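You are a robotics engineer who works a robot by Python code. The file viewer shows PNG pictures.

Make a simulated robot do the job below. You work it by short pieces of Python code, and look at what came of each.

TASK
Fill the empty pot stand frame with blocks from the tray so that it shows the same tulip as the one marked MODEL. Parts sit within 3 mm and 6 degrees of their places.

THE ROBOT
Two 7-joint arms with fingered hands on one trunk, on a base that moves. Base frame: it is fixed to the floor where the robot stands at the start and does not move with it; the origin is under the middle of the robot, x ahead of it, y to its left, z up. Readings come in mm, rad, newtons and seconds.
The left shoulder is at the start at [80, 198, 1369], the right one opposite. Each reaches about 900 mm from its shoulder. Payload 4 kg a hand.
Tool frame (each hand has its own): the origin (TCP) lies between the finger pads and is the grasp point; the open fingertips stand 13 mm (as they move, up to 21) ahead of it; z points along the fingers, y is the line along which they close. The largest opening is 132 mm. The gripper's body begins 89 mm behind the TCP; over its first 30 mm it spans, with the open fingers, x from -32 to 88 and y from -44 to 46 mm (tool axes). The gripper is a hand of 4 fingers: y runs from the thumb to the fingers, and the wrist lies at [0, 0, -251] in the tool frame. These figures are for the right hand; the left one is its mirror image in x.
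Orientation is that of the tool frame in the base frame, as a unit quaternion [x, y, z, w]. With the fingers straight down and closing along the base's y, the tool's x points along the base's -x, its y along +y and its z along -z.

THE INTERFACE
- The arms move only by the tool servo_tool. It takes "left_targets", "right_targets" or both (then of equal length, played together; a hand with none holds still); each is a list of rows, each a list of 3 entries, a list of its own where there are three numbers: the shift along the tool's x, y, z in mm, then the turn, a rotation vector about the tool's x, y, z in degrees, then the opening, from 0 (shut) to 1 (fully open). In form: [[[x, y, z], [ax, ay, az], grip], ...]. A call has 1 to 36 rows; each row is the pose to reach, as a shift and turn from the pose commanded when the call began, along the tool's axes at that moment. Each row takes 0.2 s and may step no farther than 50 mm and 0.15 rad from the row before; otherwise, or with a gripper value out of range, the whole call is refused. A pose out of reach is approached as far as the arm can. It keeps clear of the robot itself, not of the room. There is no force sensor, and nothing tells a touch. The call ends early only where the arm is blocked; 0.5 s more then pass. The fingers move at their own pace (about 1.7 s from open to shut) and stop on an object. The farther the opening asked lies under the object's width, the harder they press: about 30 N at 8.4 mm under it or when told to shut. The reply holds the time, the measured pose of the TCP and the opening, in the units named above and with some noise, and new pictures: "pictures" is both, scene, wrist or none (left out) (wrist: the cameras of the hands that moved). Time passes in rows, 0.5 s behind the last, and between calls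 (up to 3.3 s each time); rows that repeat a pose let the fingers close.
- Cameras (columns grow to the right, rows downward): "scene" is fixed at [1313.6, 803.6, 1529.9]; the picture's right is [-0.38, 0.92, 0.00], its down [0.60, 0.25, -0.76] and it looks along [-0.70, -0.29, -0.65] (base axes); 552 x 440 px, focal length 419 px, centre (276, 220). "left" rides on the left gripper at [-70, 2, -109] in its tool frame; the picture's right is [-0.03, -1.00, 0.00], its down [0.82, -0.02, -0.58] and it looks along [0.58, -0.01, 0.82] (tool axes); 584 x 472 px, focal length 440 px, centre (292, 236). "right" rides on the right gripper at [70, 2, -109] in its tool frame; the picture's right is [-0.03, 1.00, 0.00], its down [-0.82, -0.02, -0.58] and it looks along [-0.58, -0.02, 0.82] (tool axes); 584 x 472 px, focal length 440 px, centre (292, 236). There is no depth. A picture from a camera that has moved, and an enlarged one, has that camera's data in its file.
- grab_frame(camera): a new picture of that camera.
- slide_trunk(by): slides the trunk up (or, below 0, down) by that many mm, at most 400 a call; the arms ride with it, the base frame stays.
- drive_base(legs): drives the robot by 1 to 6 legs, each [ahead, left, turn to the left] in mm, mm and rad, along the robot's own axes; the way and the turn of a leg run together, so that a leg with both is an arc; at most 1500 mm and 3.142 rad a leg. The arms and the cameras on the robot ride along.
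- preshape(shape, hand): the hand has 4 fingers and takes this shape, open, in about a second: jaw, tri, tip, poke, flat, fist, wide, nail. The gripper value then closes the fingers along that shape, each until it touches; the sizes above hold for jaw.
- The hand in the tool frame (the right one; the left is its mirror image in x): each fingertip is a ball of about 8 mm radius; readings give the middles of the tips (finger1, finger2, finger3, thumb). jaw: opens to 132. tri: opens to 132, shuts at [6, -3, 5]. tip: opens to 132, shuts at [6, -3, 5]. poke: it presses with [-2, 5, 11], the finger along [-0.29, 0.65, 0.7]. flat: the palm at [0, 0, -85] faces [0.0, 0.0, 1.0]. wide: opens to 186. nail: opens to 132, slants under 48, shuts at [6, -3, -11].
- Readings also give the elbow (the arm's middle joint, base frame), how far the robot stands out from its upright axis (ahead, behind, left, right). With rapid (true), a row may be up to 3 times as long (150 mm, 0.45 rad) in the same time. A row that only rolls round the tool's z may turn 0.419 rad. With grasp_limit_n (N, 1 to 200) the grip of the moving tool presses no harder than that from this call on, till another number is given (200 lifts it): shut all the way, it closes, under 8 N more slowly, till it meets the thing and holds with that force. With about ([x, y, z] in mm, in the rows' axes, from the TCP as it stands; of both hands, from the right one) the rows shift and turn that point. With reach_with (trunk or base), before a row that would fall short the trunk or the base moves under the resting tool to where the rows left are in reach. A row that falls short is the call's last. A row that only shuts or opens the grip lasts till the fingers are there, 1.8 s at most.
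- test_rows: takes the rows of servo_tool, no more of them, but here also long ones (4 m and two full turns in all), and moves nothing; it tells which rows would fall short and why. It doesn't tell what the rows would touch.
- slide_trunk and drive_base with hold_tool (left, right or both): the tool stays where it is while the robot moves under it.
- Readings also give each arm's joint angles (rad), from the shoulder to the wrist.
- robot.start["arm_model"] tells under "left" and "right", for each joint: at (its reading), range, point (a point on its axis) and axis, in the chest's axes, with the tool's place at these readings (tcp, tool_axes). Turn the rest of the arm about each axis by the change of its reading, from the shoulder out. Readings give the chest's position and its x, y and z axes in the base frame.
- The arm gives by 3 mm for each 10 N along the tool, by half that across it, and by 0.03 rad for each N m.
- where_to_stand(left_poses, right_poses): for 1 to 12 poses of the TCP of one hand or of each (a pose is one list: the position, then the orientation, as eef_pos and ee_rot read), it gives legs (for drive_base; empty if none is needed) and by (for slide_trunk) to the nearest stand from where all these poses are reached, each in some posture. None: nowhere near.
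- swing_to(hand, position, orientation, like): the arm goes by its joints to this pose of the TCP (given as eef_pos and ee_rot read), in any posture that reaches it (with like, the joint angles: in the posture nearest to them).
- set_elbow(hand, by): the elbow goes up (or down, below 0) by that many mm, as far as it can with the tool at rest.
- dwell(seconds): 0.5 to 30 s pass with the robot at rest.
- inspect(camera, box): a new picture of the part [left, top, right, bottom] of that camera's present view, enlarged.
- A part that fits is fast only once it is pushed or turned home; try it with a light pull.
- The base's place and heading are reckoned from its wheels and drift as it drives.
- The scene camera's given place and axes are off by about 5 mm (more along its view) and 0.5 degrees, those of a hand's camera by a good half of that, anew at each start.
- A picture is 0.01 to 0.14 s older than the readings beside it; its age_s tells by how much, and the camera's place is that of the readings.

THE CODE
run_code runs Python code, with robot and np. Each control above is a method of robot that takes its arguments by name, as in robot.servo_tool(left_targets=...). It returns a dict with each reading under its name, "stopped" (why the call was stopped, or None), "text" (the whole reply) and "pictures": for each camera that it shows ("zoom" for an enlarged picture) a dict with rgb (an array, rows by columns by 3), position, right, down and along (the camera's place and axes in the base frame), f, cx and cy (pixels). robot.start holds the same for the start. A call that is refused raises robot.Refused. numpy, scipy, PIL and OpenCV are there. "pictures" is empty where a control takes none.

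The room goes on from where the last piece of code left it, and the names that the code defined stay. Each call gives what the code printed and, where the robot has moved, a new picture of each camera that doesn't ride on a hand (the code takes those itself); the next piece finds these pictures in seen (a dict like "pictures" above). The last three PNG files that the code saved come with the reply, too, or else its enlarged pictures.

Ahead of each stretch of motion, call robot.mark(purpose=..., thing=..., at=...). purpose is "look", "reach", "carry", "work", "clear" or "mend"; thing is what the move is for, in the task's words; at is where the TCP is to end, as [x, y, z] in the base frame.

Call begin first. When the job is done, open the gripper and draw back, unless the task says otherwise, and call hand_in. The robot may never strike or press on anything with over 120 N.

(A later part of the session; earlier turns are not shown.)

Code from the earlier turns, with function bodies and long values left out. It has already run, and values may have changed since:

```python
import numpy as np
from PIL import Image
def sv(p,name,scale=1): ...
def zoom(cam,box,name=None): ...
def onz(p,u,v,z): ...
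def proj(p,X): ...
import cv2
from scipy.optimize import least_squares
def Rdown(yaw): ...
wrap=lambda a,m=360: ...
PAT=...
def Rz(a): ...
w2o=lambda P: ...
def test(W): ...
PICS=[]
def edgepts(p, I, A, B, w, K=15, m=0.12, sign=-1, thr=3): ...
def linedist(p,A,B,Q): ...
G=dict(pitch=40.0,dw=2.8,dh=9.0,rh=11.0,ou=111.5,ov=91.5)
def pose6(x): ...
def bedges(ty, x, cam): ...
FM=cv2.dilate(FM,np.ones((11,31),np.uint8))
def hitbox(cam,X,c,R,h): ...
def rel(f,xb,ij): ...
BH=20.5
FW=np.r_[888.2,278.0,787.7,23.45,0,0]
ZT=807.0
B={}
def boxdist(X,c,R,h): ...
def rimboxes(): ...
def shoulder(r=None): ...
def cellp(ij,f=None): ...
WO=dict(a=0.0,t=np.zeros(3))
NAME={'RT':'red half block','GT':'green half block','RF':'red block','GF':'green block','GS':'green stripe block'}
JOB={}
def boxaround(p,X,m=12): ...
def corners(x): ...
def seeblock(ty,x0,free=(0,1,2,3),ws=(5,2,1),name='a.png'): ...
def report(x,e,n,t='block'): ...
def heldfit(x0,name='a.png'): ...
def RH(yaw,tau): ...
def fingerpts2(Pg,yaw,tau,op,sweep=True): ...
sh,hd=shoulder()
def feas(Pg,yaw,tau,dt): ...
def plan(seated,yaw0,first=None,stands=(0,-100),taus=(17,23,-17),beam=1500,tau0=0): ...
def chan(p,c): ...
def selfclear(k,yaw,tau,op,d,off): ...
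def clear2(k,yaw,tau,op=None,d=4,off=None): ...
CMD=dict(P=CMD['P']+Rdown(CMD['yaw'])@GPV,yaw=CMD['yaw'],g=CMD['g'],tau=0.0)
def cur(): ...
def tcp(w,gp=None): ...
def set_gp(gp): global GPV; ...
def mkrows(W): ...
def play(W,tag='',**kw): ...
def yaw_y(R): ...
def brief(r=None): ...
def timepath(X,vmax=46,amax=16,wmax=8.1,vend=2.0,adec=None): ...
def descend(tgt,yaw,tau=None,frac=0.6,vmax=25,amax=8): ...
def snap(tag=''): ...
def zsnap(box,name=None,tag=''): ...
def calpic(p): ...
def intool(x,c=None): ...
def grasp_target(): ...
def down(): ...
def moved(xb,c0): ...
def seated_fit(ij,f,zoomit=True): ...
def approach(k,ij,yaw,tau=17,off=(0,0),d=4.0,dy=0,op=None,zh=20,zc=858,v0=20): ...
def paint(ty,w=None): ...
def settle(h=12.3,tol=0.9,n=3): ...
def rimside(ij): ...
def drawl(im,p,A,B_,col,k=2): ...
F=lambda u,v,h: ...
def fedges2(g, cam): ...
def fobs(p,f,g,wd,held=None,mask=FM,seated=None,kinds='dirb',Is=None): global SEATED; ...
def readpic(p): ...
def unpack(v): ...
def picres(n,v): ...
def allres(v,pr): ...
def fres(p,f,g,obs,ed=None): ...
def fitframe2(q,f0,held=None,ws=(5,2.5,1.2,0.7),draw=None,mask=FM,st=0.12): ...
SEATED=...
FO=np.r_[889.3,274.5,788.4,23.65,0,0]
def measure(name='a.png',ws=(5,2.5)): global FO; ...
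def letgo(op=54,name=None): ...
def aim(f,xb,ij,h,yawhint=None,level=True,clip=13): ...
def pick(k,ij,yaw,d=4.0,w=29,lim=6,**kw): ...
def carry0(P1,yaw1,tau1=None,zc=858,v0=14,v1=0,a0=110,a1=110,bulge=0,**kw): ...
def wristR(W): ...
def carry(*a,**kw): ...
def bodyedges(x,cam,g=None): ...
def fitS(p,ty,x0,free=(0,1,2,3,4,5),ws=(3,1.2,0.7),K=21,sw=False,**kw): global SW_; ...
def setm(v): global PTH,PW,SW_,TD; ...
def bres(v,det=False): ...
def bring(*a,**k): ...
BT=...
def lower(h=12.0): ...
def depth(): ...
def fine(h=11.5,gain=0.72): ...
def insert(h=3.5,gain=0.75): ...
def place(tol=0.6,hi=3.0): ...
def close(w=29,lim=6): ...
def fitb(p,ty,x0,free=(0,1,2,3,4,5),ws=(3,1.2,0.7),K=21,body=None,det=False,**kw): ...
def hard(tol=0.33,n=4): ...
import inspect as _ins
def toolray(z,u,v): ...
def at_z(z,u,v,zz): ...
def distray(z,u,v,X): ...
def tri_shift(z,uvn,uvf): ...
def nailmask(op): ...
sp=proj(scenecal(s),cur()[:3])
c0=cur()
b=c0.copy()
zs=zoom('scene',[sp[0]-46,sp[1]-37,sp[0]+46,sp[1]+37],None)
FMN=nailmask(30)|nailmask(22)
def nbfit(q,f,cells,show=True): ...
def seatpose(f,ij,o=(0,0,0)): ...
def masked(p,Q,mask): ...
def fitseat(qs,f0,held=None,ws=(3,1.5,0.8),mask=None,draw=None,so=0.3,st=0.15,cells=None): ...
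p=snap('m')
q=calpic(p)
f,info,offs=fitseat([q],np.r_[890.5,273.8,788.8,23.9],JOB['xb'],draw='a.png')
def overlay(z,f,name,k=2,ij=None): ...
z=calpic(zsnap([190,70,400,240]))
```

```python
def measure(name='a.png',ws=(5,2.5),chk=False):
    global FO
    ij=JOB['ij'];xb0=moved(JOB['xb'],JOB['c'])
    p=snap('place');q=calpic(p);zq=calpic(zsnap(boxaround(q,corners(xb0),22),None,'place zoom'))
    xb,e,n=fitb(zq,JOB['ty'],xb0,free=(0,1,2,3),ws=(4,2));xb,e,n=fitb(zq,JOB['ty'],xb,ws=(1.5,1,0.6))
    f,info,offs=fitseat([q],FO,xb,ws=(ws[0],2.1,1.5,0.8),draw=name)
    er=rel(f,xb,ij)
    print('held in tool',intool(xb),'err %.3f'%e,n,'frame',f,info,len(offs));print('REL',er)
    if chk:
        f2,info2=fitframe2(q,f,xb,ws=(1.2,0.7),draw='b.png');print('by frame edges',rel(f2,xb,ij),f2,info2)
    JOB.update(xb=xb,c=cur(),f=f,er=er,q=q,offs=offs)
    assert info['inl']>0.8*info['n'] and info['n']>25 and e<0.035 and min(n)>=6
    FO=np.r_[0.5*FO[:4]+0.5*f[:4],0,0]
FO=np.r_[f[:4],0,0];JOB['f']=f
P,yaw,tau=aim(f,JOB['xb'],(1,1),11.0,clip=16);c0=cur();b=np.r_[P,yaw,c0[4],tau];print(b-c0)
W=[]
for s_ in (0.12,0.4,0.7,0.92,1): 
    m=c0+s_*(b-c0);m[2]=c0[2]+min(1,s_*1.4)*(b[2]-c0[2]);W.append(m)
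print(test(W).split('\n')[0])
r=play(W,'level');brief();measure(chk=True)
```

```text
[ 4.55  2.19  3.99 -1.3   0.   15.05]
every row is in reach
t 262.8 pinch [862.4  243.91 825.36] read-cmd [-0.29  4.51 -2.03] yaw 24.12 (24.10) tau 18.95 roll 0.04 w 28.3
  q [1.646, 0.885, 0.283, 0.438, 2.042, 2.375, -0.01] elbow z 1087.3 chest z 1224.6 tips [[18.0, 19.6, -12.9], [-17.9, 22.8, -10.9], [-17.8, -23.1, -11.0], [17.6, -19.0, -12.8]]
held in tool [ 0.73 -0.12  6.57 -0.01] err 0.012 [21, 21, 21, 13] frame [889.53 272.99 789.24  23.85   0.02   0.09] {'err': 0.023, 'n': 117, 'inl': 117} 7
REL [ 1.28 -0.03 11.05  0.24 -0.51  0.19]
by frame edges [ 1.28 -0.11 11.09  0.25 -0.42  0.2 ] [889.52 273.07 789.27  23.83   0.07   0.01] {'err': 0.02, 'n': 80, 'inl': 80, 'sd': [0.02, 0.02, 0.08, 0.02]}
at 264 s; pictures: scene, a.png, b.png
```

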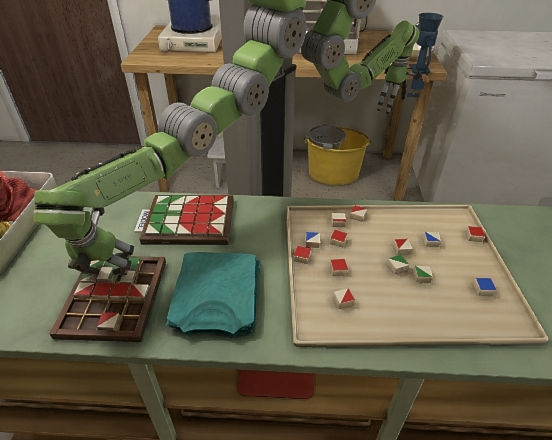

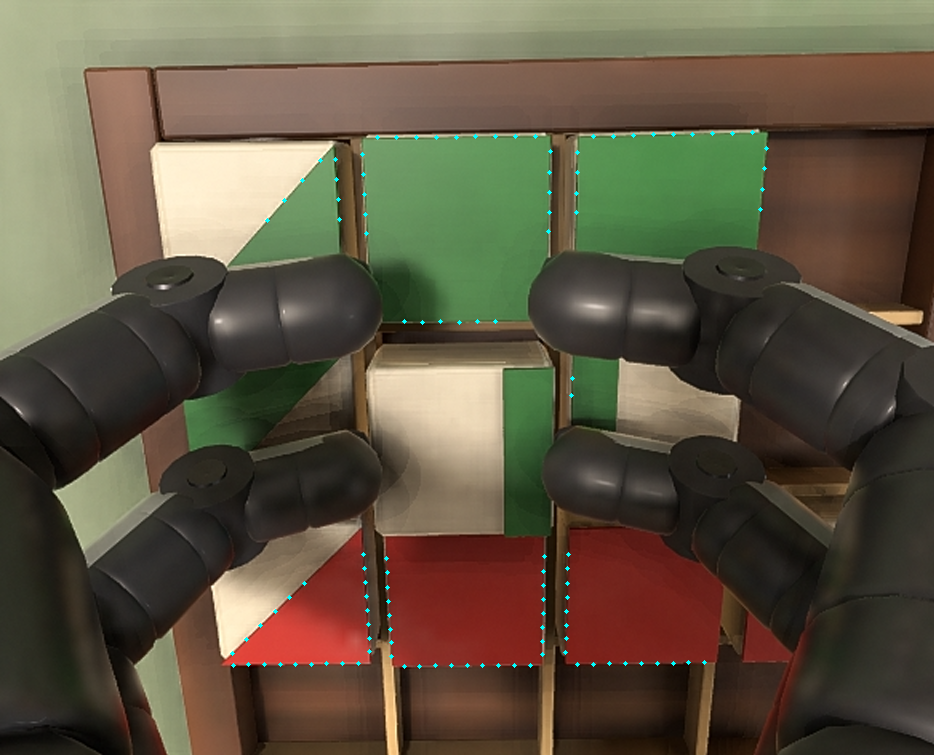

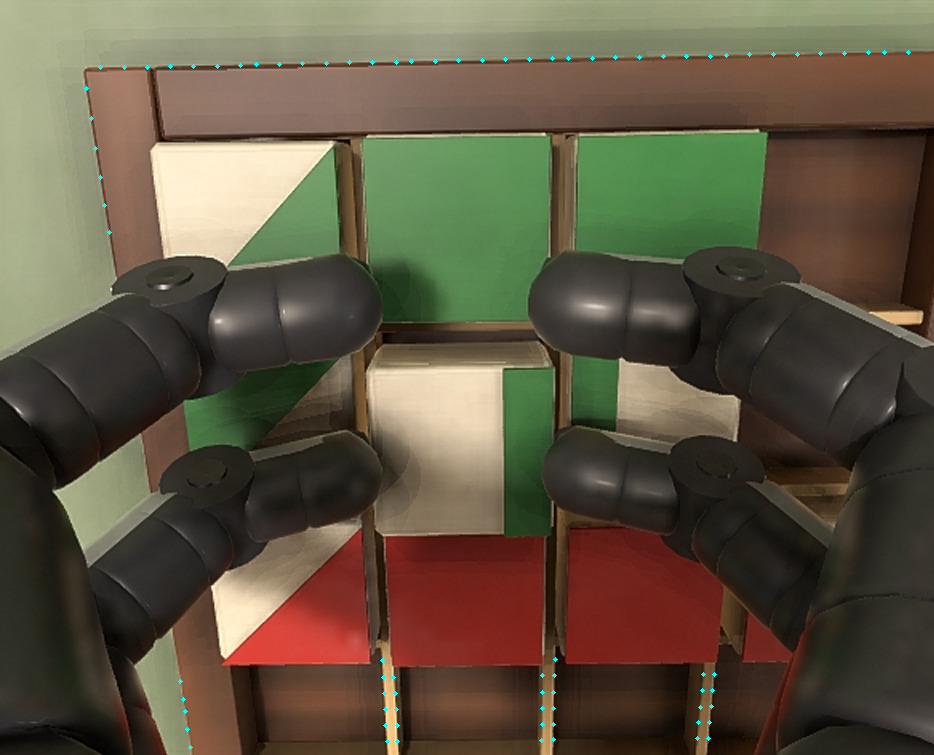

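```python
fine(10.5)
```

```text
step [-0.85 -0.35  0.   -0.17  0.    0.  ]
t 267.0 pinch [862.81 243.59 825.87] read-cmd [ 0.97  4.54 -1.52] yaw 24.08 (23.93) tau 18.91 roll 0.15 w 28.3
  q [1.646, 0.88, 0.29, 0.44, 2.04, 2.379, -0.014] elbow z 1081.9 chest z 1224.6 tips [[18.0, 19.6, -12.9], [-17.9, 22.8, -10.9], [-17.8, -23.1, -11.0], [17.6, -19.0, -12.8]]
held in tool [ 0.74 -0.12  6.55 -0.01] err 0.013 [21, 21, 21, 14] frame [888.95 272.81 788.32  23.7    0.02   0.13] {'err': 0.025, 'n': 117, 'inl': 117} 7
REL [ 0.97 -0.19 11.97  0.22 -0.48  0.22]
at 268 s; pictures: scene, a.png
```

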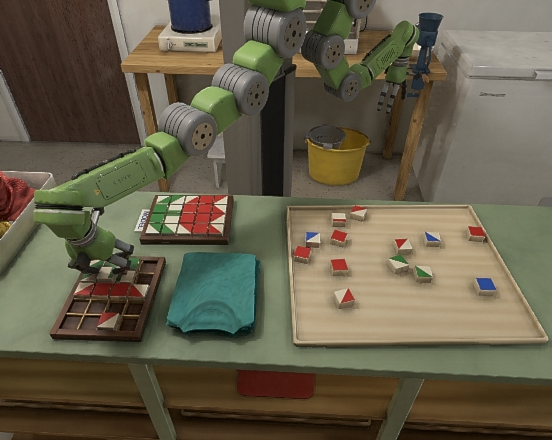

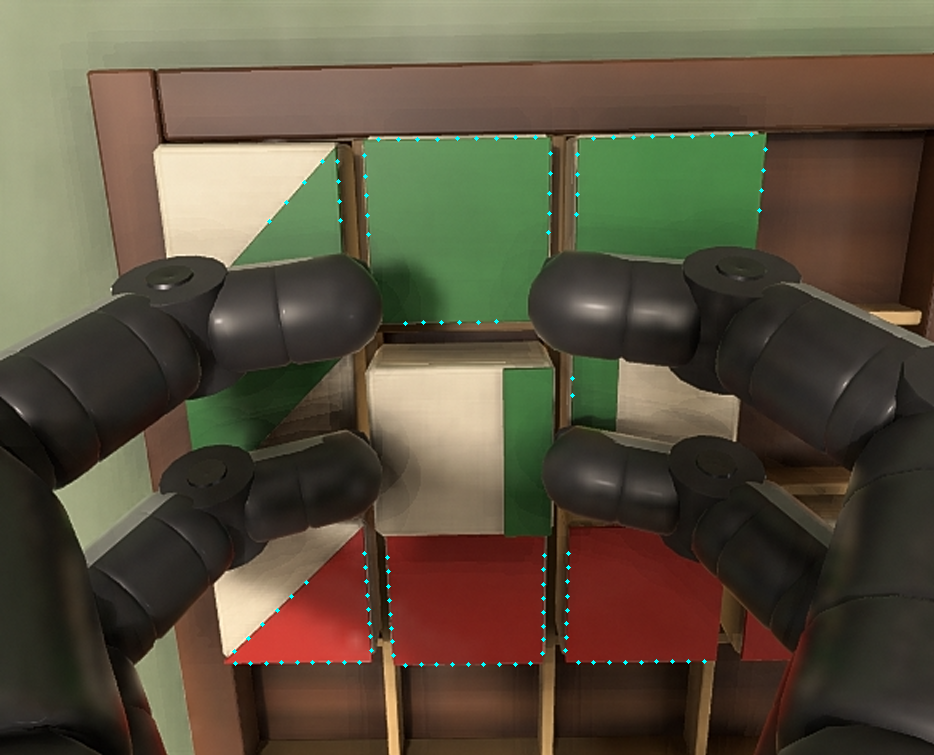

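```python
fine(10.2,gain=0.9)
```

```text
step [-0.87 -0.2  -1.42 -0.2   0.    0.  ]
t 271.1 pinch [860.99 242.79 825.38] read-cmd [ 0.02  3.94 -0.59] yaw 23.48 (23.73) tau 18.89 roll 0.17 w 28.3
  q [1.648, 0.88, 0.284, 0.442, 2.042, 2.379, -0.007] elbow z 1081.9 chest z 1224.6 tips [[18.0, 19.6, -12.9], [-17.9, 22.8, -10.9], [-17.8, -23.1, -11.0], [17.6, -19.0, -12.8]]
held in tool [ 0.77 -0.14  6.52 -0.01] err 0.014 [21, 21, 21, 13] frame [888.95 273.4  788.5   24.    -0.     0.1 ] {'err': 0.024, 'n': 120, 'inl': 120} 7
REL [-0.28 -0.33 10.4  -0.28 -0.43  0.12]
at 273 s; pictures: scene, a.png
```

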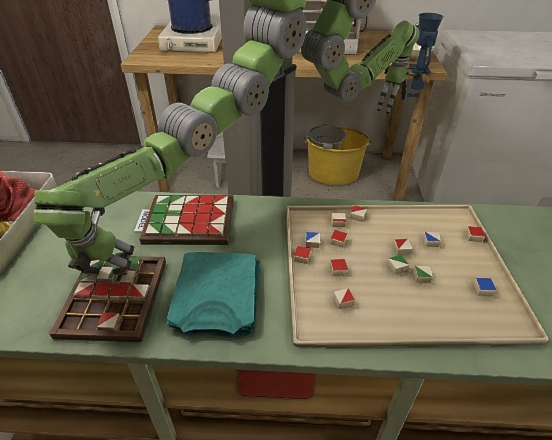

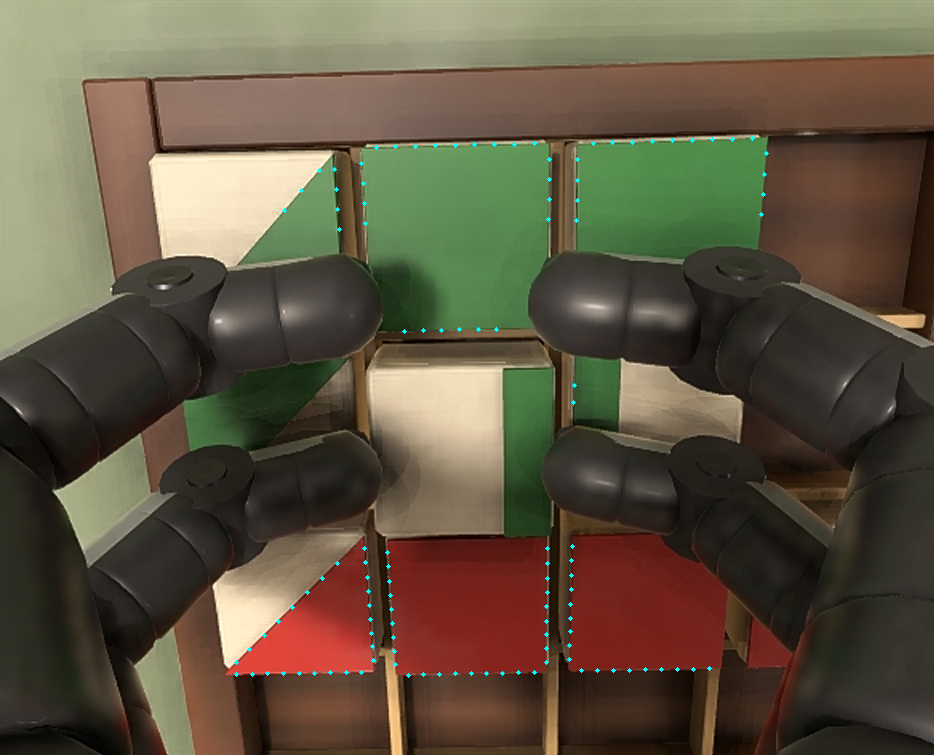

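```python
insert(4.8)
zs=zoom('scene',[sp[0]-46,sp[1]-37,sp[0]+46,sp[1]+37],None);sv(zs,'c.png',2)
```

```text
step [ 0.09  0.31 -5.6   0.21  0.    0.  ]
t 275.7 pinch [860.69 243.29 819.38] read-cmd [-0.37  4.13 -0.99] yaw 23.48 (23.94) tau 18.89 roll 0.17 w 28.2
  q [1.648, 0.899, 0.246, 0.443, 2.065, 2.349, 0.016] elbow z 1082.1 chest z 1224.6 tips [[18.0, 19.6, -12.9], [-17.9, 22.8, -10.9], [-17.8, -23.1, -11.0], [17.6, -19.0, -12.8]]
held in tool [0.71 0.05 6.66 0.11] err 0.015 [21, 21, 21, 13] frame [888.27 273.63 788.76  24.16  -0.11   0.27] {'err': 0.026, 'n': 135, 'inl': 135} 8
REL [ 0.28 -0.4   4.25 -0.11 -0.13  0.4 ]
at 279 s; pictures: scene, a.png, c.png
```

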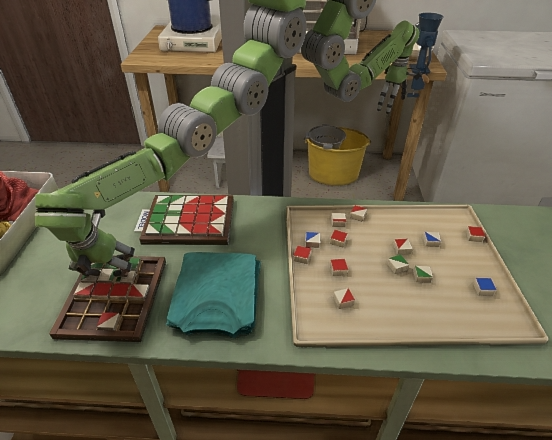

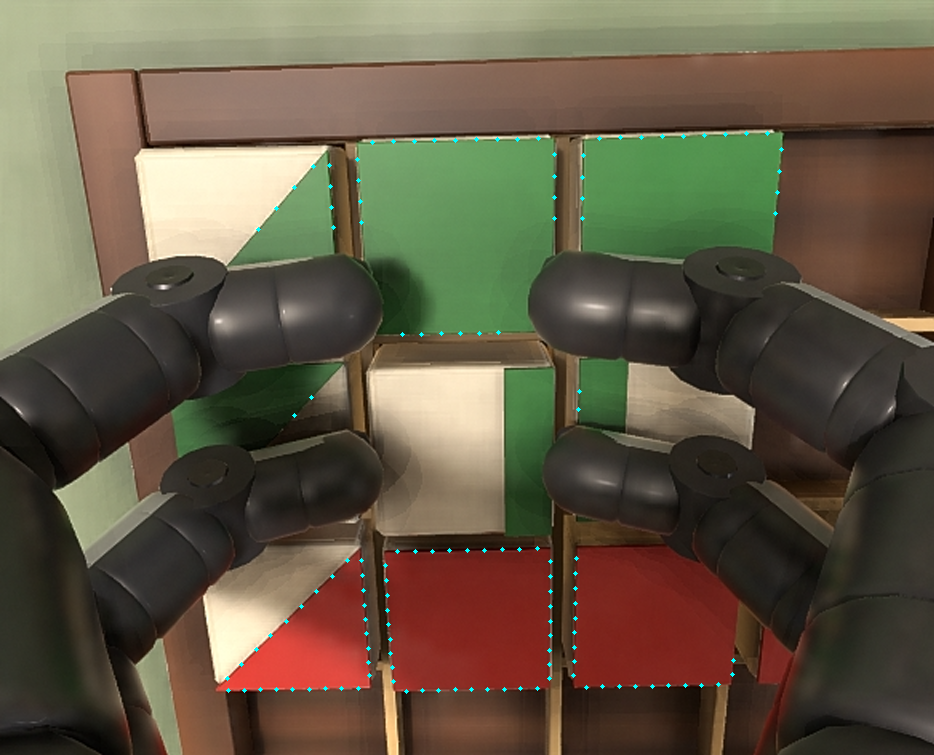

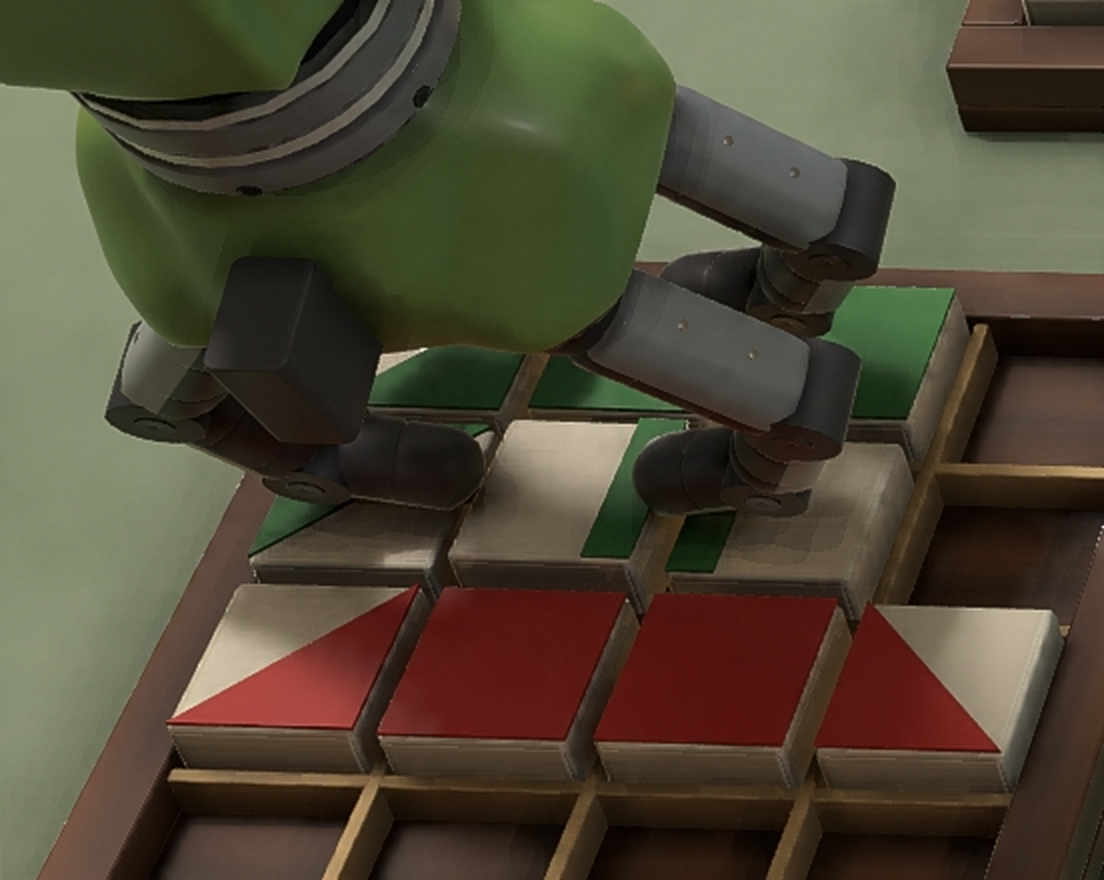

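```python
def letgo(op=42,name=None):
    b=cur();b[4]=op/132;ij=JOB['ij']
    robot.mark(purpose='clear',thing=NAME[JOB['ty']],at=(tcp(b)+[0,0,25]).tolist())
    r=play([b],'letgo');B.pop(JOB['k'],None)
    p=snap('let');q=calpic(p);sv(p,'b.png',1.4)
    f,info,offs=fitseat([q],JOB['f'],None,ws=(2.1,1.5,0.8),draw=name,mask=FMO)
    x0=seatpose(f,ij)
    z=calpic(zsnap(boxaround(q,corners(x0),20),None,'let zoom'))
    xb,e,n=fitb(z,PAT[ij][0],x0,free=(0,1,2,3),ws=(3,1.5));xb,e,n=fitb(z,PAT[ij][0],xb,ws=(1,0.6));er=rel(f,xb,ij)
    print('SEATED',ij,er,round(e,3),n,'frame inl',info['inl'],info['n']);JOB.update(f=f,xb=xb,er=er,c=cur())
    ok=abs(er[2])<1.5 and np.abs(er[:2]).max()<1.5 and np.abs(er[4:]).max()<3 and e<0.03
    if ok: SEATED.add(ij)
    return ok
FMO=nailmask(43)
ok=letgo(43);print(ok);brief()
zs=zoom('scene',[sp[0]-46,sp[1]-37,sp[0]+46,sp[1]+37],None);sv(zs,'c.png',2)
```

```text
SEATED (1, 1) [ 0.07 -0.42  0.28  0.14  0.27 -0.11] 0.014 [21, 21, 21, 21] frame inl 182 182
True
t 280.7 pinch [860.87 243.04 819.57] read-cmd [-0.19  3.87 -0.79] yaw 23.61 (23.94) tau 18.90 roll 0.19 w 41.6
  q [1.648, 0.897, 0.248, 0.445, 2.065, 2.351, 0.017] elbow z 1082.1 chest z 1224.6 tips [[18.2, 28.8, -10.8], [-18.2, 28.7, -11.2], [-18.3, -29.3, -11.4], [18.0, -30.2, -10.8]]
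at 281 s; pictures: scene, b.png, c.png
```

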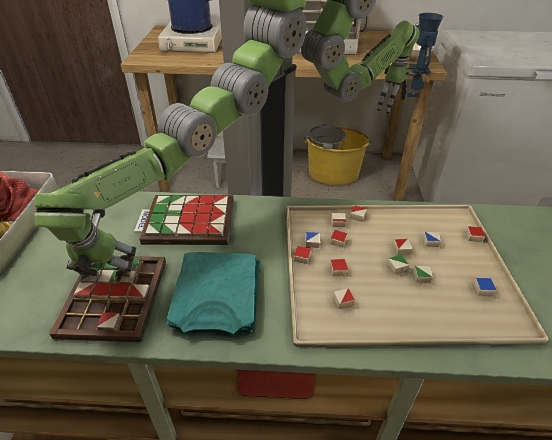

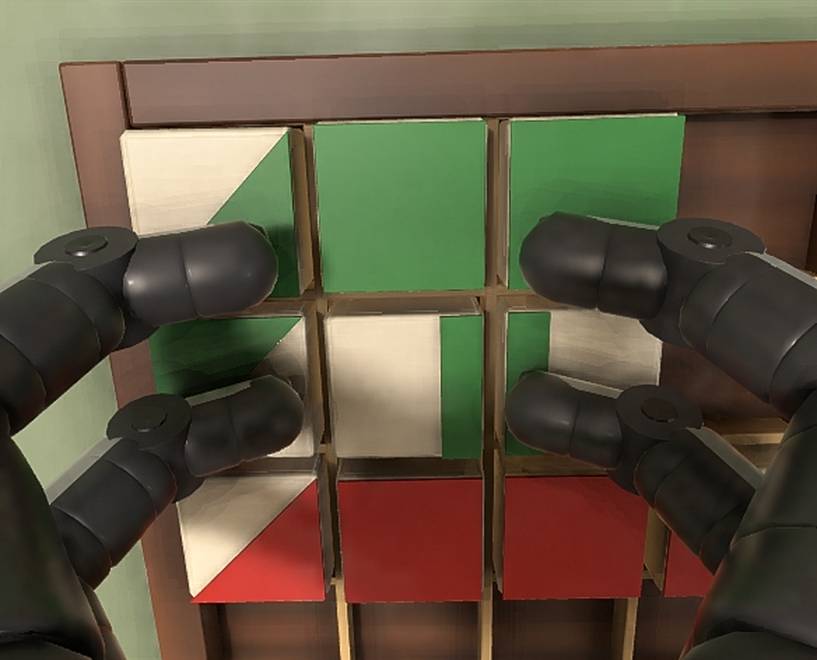

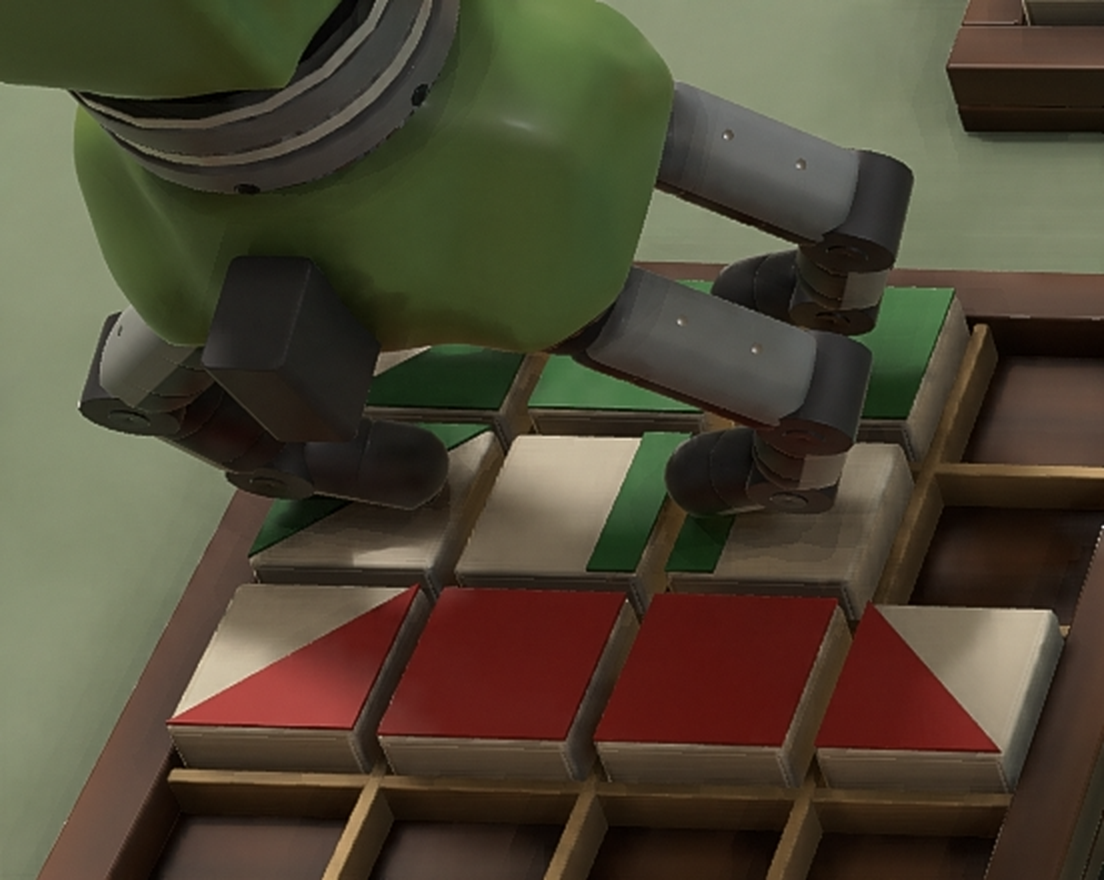

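```python
DN=5.7
def gp_of(tau): return np.array([-18. if tau>=0 else 18.,0,-11])
def nailpts(Pg,yaw,tau,op):
    # (point, radius) of ball, link, knuckle and nail plate of all four fingers
    o=[];rr=[];Y=8+op/2;gp=gp_of(tau)
    for sx in(-1,1):
        for Y_ in ([Y] if sx*gp[0]>0 else [Y,(Y+18)/2,18]):
            for sy in(-1,1):
                for s in np.linspace(0,21.7,6): o.append((18*sx,sy*(Y_+s*0.9),-11-s*0.44));rr.append(8+s/21.7*1.5)
                for dx in(-4,0,4):
                    for s in (0,4,8): o.append((18*sx+dx,sy*(Y_-4+s*0.9),-11+9.2-s*0.44));rr.append(1)
    return Pg+(np.array(o)-gp)@RH(yaw,tau).T,np.array(rr)
def _clear2(k,yaw,tau,op=None,d=-DN,off=(0,0)):
    x=B[k]['x'];X,rr=nailpts(np.r_[x[:2],ZT-d]+Rdown(yaw)@np.array([off[0],off[1],0]),yaw,tau,op or 41)
    cb={m:(boxdist(X,np.r_[B[m]['x'][:2],ZT-10.5],Rz(B[m]['x'][3]),np.array([17.9,17.9,10]))-rr).min() for m in B if m!=k}
    return {m:round(float(v),1) for m,v in cb.items() if v<5},round(float(min((boxdist(X,*bx)-rr).min() for bx in rimboxes())),1)
clear2=_clear2
print('sh',sh,hd,shoulder())
for k in B:
    if B[k]['ty'][0]=='x': continue
    print(k,B[k]['ty'])
    for m in range(4):
        y=B[k]['x'][3]+90*m
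        o=[feas(np.r_[B[k]['x'][:2],ZT+DN],y,17,dt) for dt in (0,-100)]
        if o[0][0] or o[1][0]: print('    yaw',round(o[0][2]),clear2(k,y,17),[(bool(a[0]),int(a[1]),int(a[3])) for a in o])
for ij in PAT:
    if ij in SEATED: continue
    print(ij,PAT[ij])
    for m in range(4):
        y=FW[3]+90*m
        for tau in(17,11):
            o=[feas(cellp(ij)+[0,0,30],y,tau,dt) for dt in (0,-100)]
            if o[0][0] or o[1][0]: print('    yaw',round(o[0][2]),tau,[(bool(a[0]),int(a[1]),int(a[3])) for a in o])
```

```text
sh [ 330.62  408.3  1229.62] 80.9153804464742 (array([ 331.32,  405.7 , 1224.31]), np.float64(80.9153804464742))
1 RT
    yaw 179 ({}, 9.2) [(True, 281, 89), (True, 375, 83)]
    yaw 269 ({}, 3.1) [(True, 233, 191), (True, 320, 181)]
    yaw -1 ({}, 8.2) [(True, 299, -70), (True, 378, -80)]
    yaw 89 ({}, 3.7) [(True, 337, 8), (True, 426, 1)]
5 RF
    yaw 198 ({}, 2.7) [(True, 563, 102), (False, 659, 100)]
    yaw 288 ({}, 12.3) [(True, 527, 199), (True, 619, 195)]
    yaw 18 ({}, 2.7) [(True, 595, -67), (False, 685, -71)]
7 RF
    yaw 181 ({}, 62.4) [(True, 289, 115), (True, 365, 104)]
    yaw 1 ({}, 69.8) [(True, 348, -48), (True, 404, -61)]
    yaw 91 ({}, 64.5) [(True, 360, 29), (True, 431, 19)]
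9 RT
    yaw 211 ({}, 140.3) [(True, 400, 133), (True, 486, 126)]
    yaw 31 ({}, 112.0) [(True, 479, -37), (True, 555, -44)]
    yaw 121 ({}, 99.2) [(True, 475, 43), (True, 560, 37)]
12 RF
    yaw 188 ({}, 3.0) [(True, 290, 145), (True, 338, 128)]
    yaw 8 ({}, 2.8) [(True, 382, -25), (True, 413, -39)]
    yaw 98 ({6: 1.5}, 10.9) [(True, 364, 53), (True, 413, 40)]
13 RF
    yaw 212 ({}, 54.6) [(True, 349, 160), (True, 406, 148)]
    yaw -58 ({}, 94.0) [(True, 388, -99), (False, 430, -111)]
    yaw 32 ({}, 55.1) [(True, 450, -14), (True, 499, -25)]
    yaw 122 ({}, 66.2) [(True, 418, 66), (True, 479, 56)]
15 GT
    yaw 137 ({}, 144.5) [(True, 483, 65), (True, 563, 58)]
    yaw 227 ({}, 154.0) [(True, 414, 159), (True, 490, 150)]
    yaw -43 ({}, 151.6) [(True, 450, -102), (False, 516, -111)]
    yaw 47 ({}, 161.2) [(True, 514, -16), (True, 585, -24)]
16 GT
    yaw 22 ({}, 139.8) [(True, 560, -41), (False, 630, -48)]
    yaw 112 ({}, 119.0) [(True, 560, 40), (False, 639, 34)]
    yaw 202 ({}, 131.8) [(True, 486, 130), (True, 565, 123)]
20 RT
    yaw 43 ({}, 52.3) [(True, 538, -1), (True, 583, -10)]
    yaw 133 ({}, 51.4) [(True, 490, 82), (True, 544, 73)]
    yaw 223 ({}, 54.7) [(True, 433, 178), (True, 479, 167)]
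    yaw -47 ({}, 53.7) [(True, 487, -85), (True, 523, -95)]
(0, 3) ('GT', -90)
    yaw 23 17 [(True, 516, 33), (True, 470, 22)]
    yaw 23 11 [(True, 495, 34), (True, 448, 23)]
    yaw 113 17 [(True, 443, 121), (True, 402, 108)]
    yaw 113 11 [(True, 456, 123), (True, 411, 111)]
    yaw -67 17 [(True, 505, -48), (True, 447, -58)]
    yaw -67 11 [(True, 489, -50), (True, 435, -61)]
(1, 3) ('GT', 90)
    yaw 23 17 [(True, 550, 30), (True, 508, 20)]
    yaw 23 11 [(True, 528, 32), (True, 484, 21)]
    yaw 113 17 [(True, 477, 118), (True, 440, 106)]
    yaw 113 11 [(True, 490, 121), (True, 448, 109)]
    yaw -67 17 [(True, 536, -51), (True, 482, -60)]
    yaw -67 11 [(True, 521, -53), (True, 470, -63)]
(3, 0) ('RF', 0)
    yaw 23 11 [(False, 663, 37), (True, 609, 29)]
    yaw 113 17 [(True, 609, 124), (True, 559, 116)]
    yaw 113 11 [(True, 623, 126), (True, 571, 118)]
    yaw -67 17 [(False, 675, -47), (True, 614, -54)]
    yaw -67 11 [(False, 658, -49), (True, 600, -56)]
(3, 1) ('RF', 0)
    yaw 23 17 [(False, 660, 33), (True, 613, 25)]
    yaw 23 11 [(False, 639, 34), (True, 590, 26)]
    yaw 113 17 [(True, 587, 121), (True, 543, 112)]
    yaw 113 11 [(True, 600, 123), (True, 553, 114)]
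    yaw -67 17 [(False, 649, -50), (True, 591, -57)]
    yaw -67 11 [(False, 633, -52), (True, 579, -60)]
(3, 2) ('RF', 0)
    yaw 23 17 [(False, 639, 30), (True, 597, 21)]
    yaw 23 11 [(True, 617, 31), (True, 574, 22)]
    yaw 113 17 [(True, 567, 118), (True, 529, 108)]
    yaw 113 11 [(True, 579, 120), (True, 537, 111)]
    yaw -67 17 [(True, 624, -53), (True, 571, -61)]
    yaw -67 11 [(True, 609, -55), (True, 560, -63)]
(3, 3) ('RF', 0)
    yaw 23 17 [(True, 620, 26), (True, 583, 18)]
    yaw 23 11 [(True, 598, 28), (True, 559, 18)]
    yaw 113 17 [(True, 549, 114), (True, 517, 104)]
    yaw 113 11 [(True, 560, 116), (True, 524, 106)]
    yaw 203 17 [(False, 527, 212), (True, 483, 202)]
    yaw 203 11 [(False, 549, 210), (True, 507, 200)]
    yaw -67 17 [(True, 601, -56), (True, 553, -64)]
    yaw -67 11 [(True, 587, -58), (True, 543, -67)]
(4, 3) ('RT', 90)
    yaw 23 17 [(False, 656, 25), (True, 621, 16)]
    yaw 23 11 [(False, 633, 26), (True, 597, 17)]
    yaw 113 17 [(True, 586, 112), (True, 556, 103)]
    yaw 113 11 [(True, 596, 115), (True, 562, 105)]
    yaw 203 17 [(False, 562, 210), (True, 521, 200)]
    yaw 203 11 [(False, 583, 208), (True, 544, 199)]
    yaw -67 17 [(False, 634, -58), (True, 590, -66)]
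    yaw -67 11 [(True, 622, -60), (True, 580, -68)]
(4, 1) ('RT', 90)
    yaw 23 11 [(False, 673, 32), (True, 626, 24)]
    yaw 113 17 [(True, 621, 119), (True, 580, 111)]
    yaw 113 11 [(False, 634, 121), (True, 589, 113)]
    yaw -67 17 [(False, 680, -52), (True, 626, -59)]
    yaw -67 11 [(False, 665, -54), (True, 614, -61)]
(4, 0) ('RT', 180)
    yaw 113 17 [(False, 642, 122), (True, 595, 114)]
    yaw 113 11 [(False, 656, 124), (True, 606, 116)]
at 281 s; pictures: none, as the robot has not moved
```

```python
def approach(k,ij,yaw,tau=17,off=(0,0),d=-DN,dy=0,op=None,zh=25,zc=866,v0=16):
    x=B[k]['x'].copy();x[:3]=w2o(x[:3])+BT;x[3]+=WO['a'];yaw=yaw+wrap(x[3]+dy-yaw,90)
    JOB.clear();JOB.update(k=k,ij=ij,ty=B[k]['ty'],off=np.array([off[0],off[1],0.]),d=d,x=x,dy=dy,map=x[:3]-BT)
    P=x[:3]+Rdown(yaw)@JOB['off'];P[2]+=zh
    W=carry(P,yaw,tau,zc=zc,v0=v0,a0=90,a1=110)
    if op is not None: W[3:,4]=op/132
    t_=test(W);print('clear',_clear2(k,yaw-WO['a'],tau,W[-1,4]*132,d,off),'rows',len(W),t_.split('\n')[0]);assert t_.startswith('every row')
    robot.mark(purpose='reach',thing=NAME[JOB['ty']]+' in the tray',at=(tcp(W[-1])-[0,0,zh+d]).tolist())
    r=play(W,'to%d'%k);brief()
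    x,e,n=seeblock(JOB['ty'],x,ws=(7,3,1.2));report(x,e,n);JOB['x']=x;print('bias',x[:3]-JOB['map'])
    assert e<0.05 and min(n)>=8
def close(w=20,lim=5):
    P,yaw=grasp_target();c0=cur();b=np.r_[c0[:3]+0.8*(P-c0[:3]),yaw,CMD['g'],CMD['tau']];c_=b.copy();c_[4]=w/132;c0[4]=w/132
    d=Rdown(yaw).T@(P-CMD['P'])
    W=[b,b,c_] if (abs(d[0])>2.0 or abs(d[1])>1.8 or abs(d[2])>0.8) else [c0]
    r=play(W,'close',grasp_limit_n=lim);brief()
    heldfit(JOB['x'])
def pick(k,ij,yaw,**kw):
    approach(k,ij,yaw,**kw);down();close();sv(PICS[-2],'b.png',1.2)
    t=intool(JOB['xb']);assert abs(t[3])<4 and 4<t[2]<7.6 and np.abs(JOB['xb'][4:]).max()<4
def depth():
    ij=JOB['ij'];ax=int(round(wrap(CMD['yaw']-FO[3])/90))%2
    nb={(ij[0]+s*(ax==1),ij[1]+s*(ax==0)) for s in(-1,1)}&SEATED
    return 11.3-intool(JOB['xb'])[2] if nb else 1.0
def measure(name='a.png',ws=(5,2.5),chk=False):
    global FO
    ij=JOB['ij'];xb0=moved(JOB['xb'],JOB['c'])
    p=snap('place');q=calpic(p);zq=calpic(zsnap(boxaround(q,corners(xb0),22),None,'place zoom'))
    xb,e,n=fitb(zq,JOB['ty'],xb0,free=(0,1,2,3),ws=(4,2));xb,e,n=fitb(zq,JOB['ty'],xb,ws=(1.5,1,0.6))
    f,info,offs=fitseat([q],FO,xb,ws=(ws[0],2.1,1.5,0.8),draw=name)
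    f2,info2=fitframe2(q,f,xb,ws=(1.2,0.7),draw='b.png' if chk else None)
    print('held in tool',intool(xb),'err %.3f'%e,n,'\n seat',rel(f,xb,ij),info,len(offs),'\n edge',rel(f2,xb,ij),info2)
    ok1=info['inl']>0.8*info['n'] and info['n']>25;ok2=info2['inl']>0.88*info2['n'] and info2['n']>40 and max(info2['sd'][:2])<0.12
    if ok2: f=(f+f2)/2 if (ok1 and len(offs)>=4) else 0.25*f+0.75*f2 if ok1 else f2
    er=rel(f,xb,ij);print('REL',er,'frame',f)
    JOB.update(xb=xb,c=cur(),f=f,er=er,q=q,offs=offs)
    assert (ok1 or ok2) and e<0.035 and min(n)>=6
    FO=np.r_[0.5*FO[:4]+0.5*f[:4],0,0]
approach(16,(0,3),22);down()
```

```text
bulge 0 min wrist radius 452
clear ({}, 138.8) rows 22 every row is in reach
t 286.1 pinch [531.16 890.28 831.63] read-cmd [2.61 4.46 0.63] yaw 22.05 (21.99) tau 17.35 roll -0.02 w 42.0
  q [0.307, 0.518, 0.717, 0.475, 2.365, 2.506, 1.354] elbow z 1060.6 chest z 1227.6 tips [[17.5, 30.1, -10.0], [-18.2, 28.7, -11.2], [-18.3, -29.3, -11.4], [18.0, -30.2, -10.8]]
block [527.58 885.03 804.9  -67.91   0.     0.  ] err 0.008 [21, 21, 21] in tool [ 1.2  -0.37 26.1   0.1 ]
bias [-3.47 -5.1  -2.1 ]
t 287.2 pinch [529.33 889.27 810.46] read-cmd [ 1.75  4.24 -0.15] yaw 22.04 (22.09) tau 17.00 roll -0.09 w 42.0
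  q [0.305, 0.513, 0.654, 0.515, 2.407, 2.442, 1.398] elbow z 1047.9 chest z 1227.6 tips [[17.5, 30.1, -10.0], [-18.2, 28.7, -11.2], [-18.3, -29.3, -11.4], [18.0, -30.2, -10.8]]
block [528.01 885.66 805.26 -67.82   0.     0.  ] err 0.007 [21, 20, 21] in tool [-0.63  0.42  5.34  0.09]
left to go [0.43 0.62 0.36] 0.08842776970813304
at 287 s; pictures: scene, a.png
```

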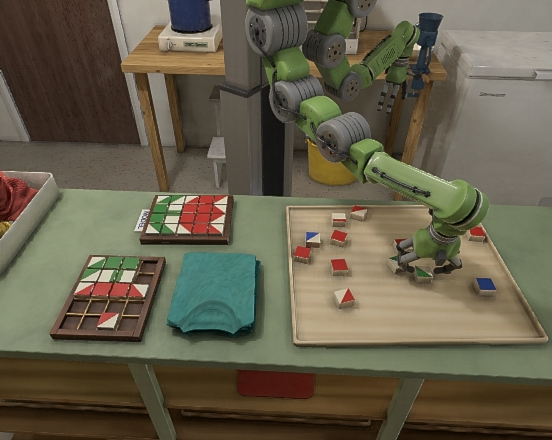

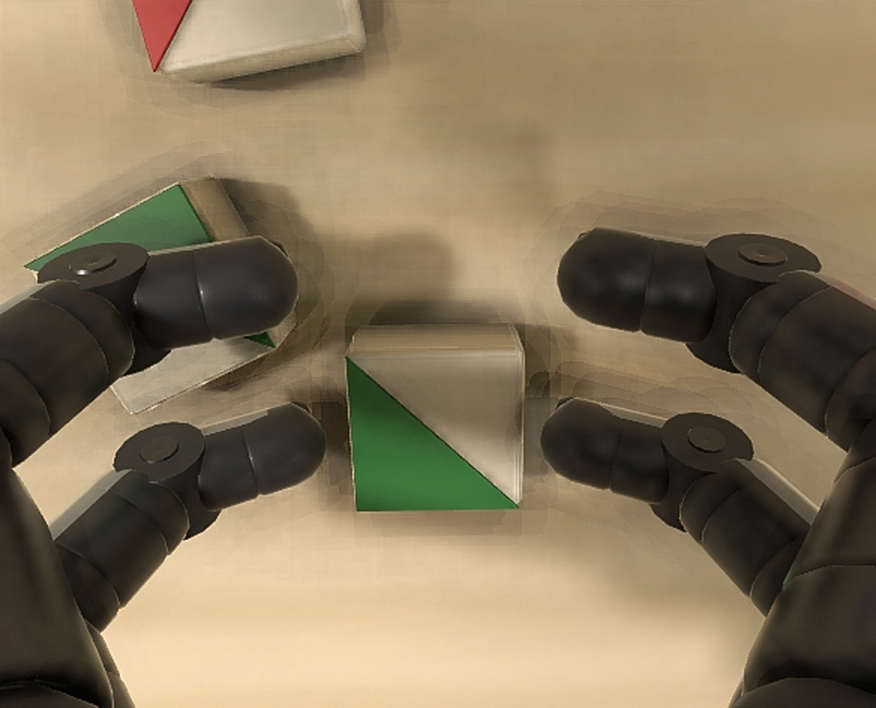

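```python
close();sv(PICS[-1],'b.png')
```

```text
t 292.4 pinch [528.42 889.76 811.24] read-cmd [0.83 4.72 0.64] yaw 22.03 (22.09) tau 16.76 roll -0.02 w 28.4
  q [0.305, 0.511, 0.656, 0.517, 2.405, 2.443, 1.398] elbow z 1047.9 chest z 1227.6 tips [[18.4, 19.1, -12.5], [-18.2, 23.7, -11.8], [-17.2, -22.9, -12.2], [18.7, -19.8, -11.8]]
held [528.32 885.08 804.59 -67.86  -0.03  -0.02] err 0.008 [21, 20, 12] in tool [-0.7  -0.23  6.01  0.05]
at 294 s; pictures: scene, a.png, b.png
```

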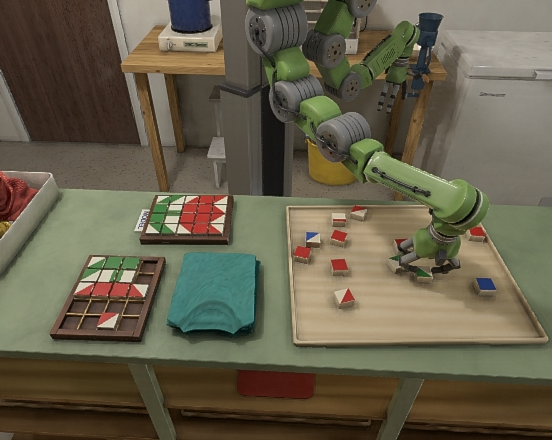

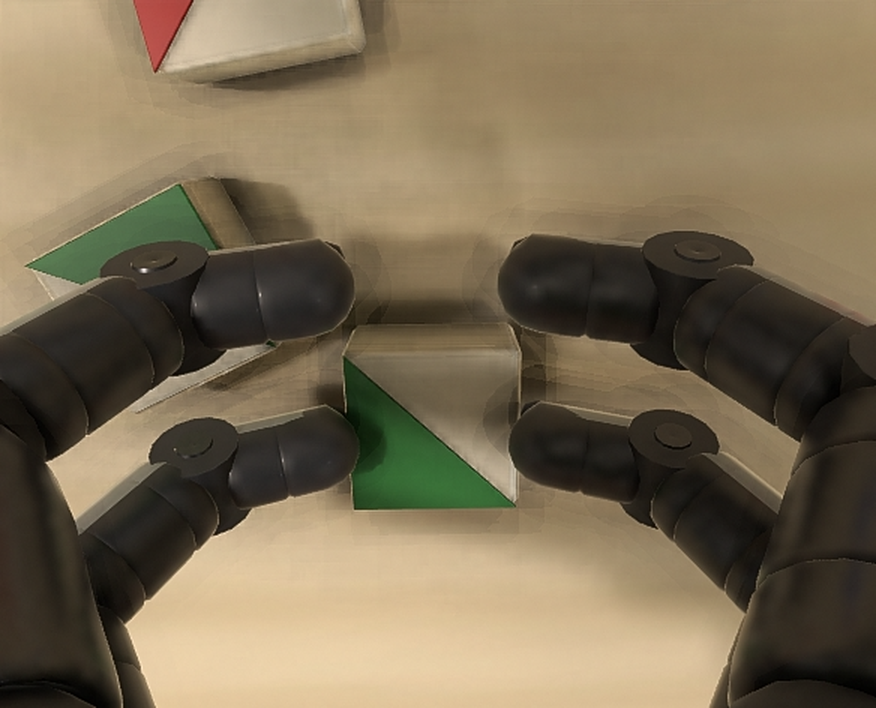

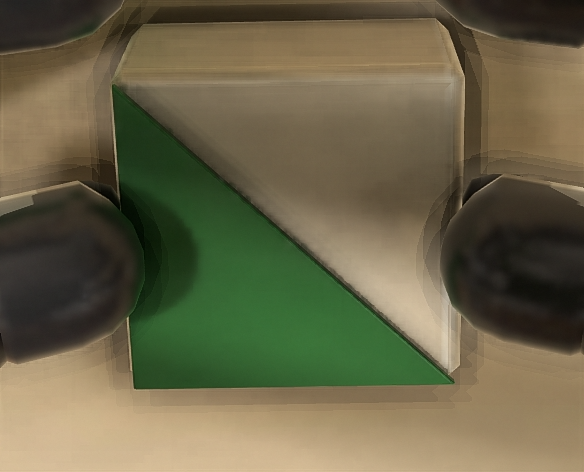

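```python
def bring(yawhint,h=24,zc=866):
    JOB['inframe']=True;ij=JOB['ij']
    P,yaw,tau=aim(FO,JOB['xb'],ij,h,yawhint,level=False)
    W=carry(P,yaw,tau,zc=zc,v0=22,v1=8,a0=100,a1=80,amax=13,adec=16);t_=test(W);print('rows',len(W),'yaw',round(yaw,1),t_.split('\n')[0])
    assert t_.startswith('every row')
    robot.mark(purpose='carry',thing=NAME[JOB['ty']],at=(tcp(W[-1])-[0,0,h-4]).tolist())
    r=play(W,'bring');brief();measure(ws=(6,3,2),chk=True)
bring(23)
```

```text
bulge 15 min wrist radius 442
rows 21 yaw 24.0 every row is in reach
t 302.9 pinch [790.44 299.38 837.2 ] read-cmd [-0.06  3.81 -2.03] yaw 23.58 (23.98) tau 17.17 roll -0.06 w 28.5
  q [1.581, 0.229, 1.161, 0.316, 1.951, 2.539, -0.07] elbow z 1068.4 chest z 1228.9 tips [[18.4, 19.1, -12.5], [-17.6, 22.1, -11.5], [-17.2, -22.9, -12.2], [18.7, -19.8, -11.8]]
held in tool [-0.72 -0.1   5.86 -0.04] err 0.010 [21, 21, 11] 
 seat [-1.77 -0.31 24.51 -0.4   1.82  0.65] {'err': 0.026, 'n': 62, 'inl': 62} 4 
 edge [-2.06 -0.45 25.47 -0.29  1.82  0.61] {'err': 0.025, 'n': 28, 'inl': 26, 'sd': [0.13, 0.1, 0.25, 0.08]}
REL [-1.77 -0.31 24.51 -0.4   1.82  0.65] frame [889.79 274.66 788.32  24.35   0.05   0.01]
at 304 s; pictures: scene, a.png, b.png
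```

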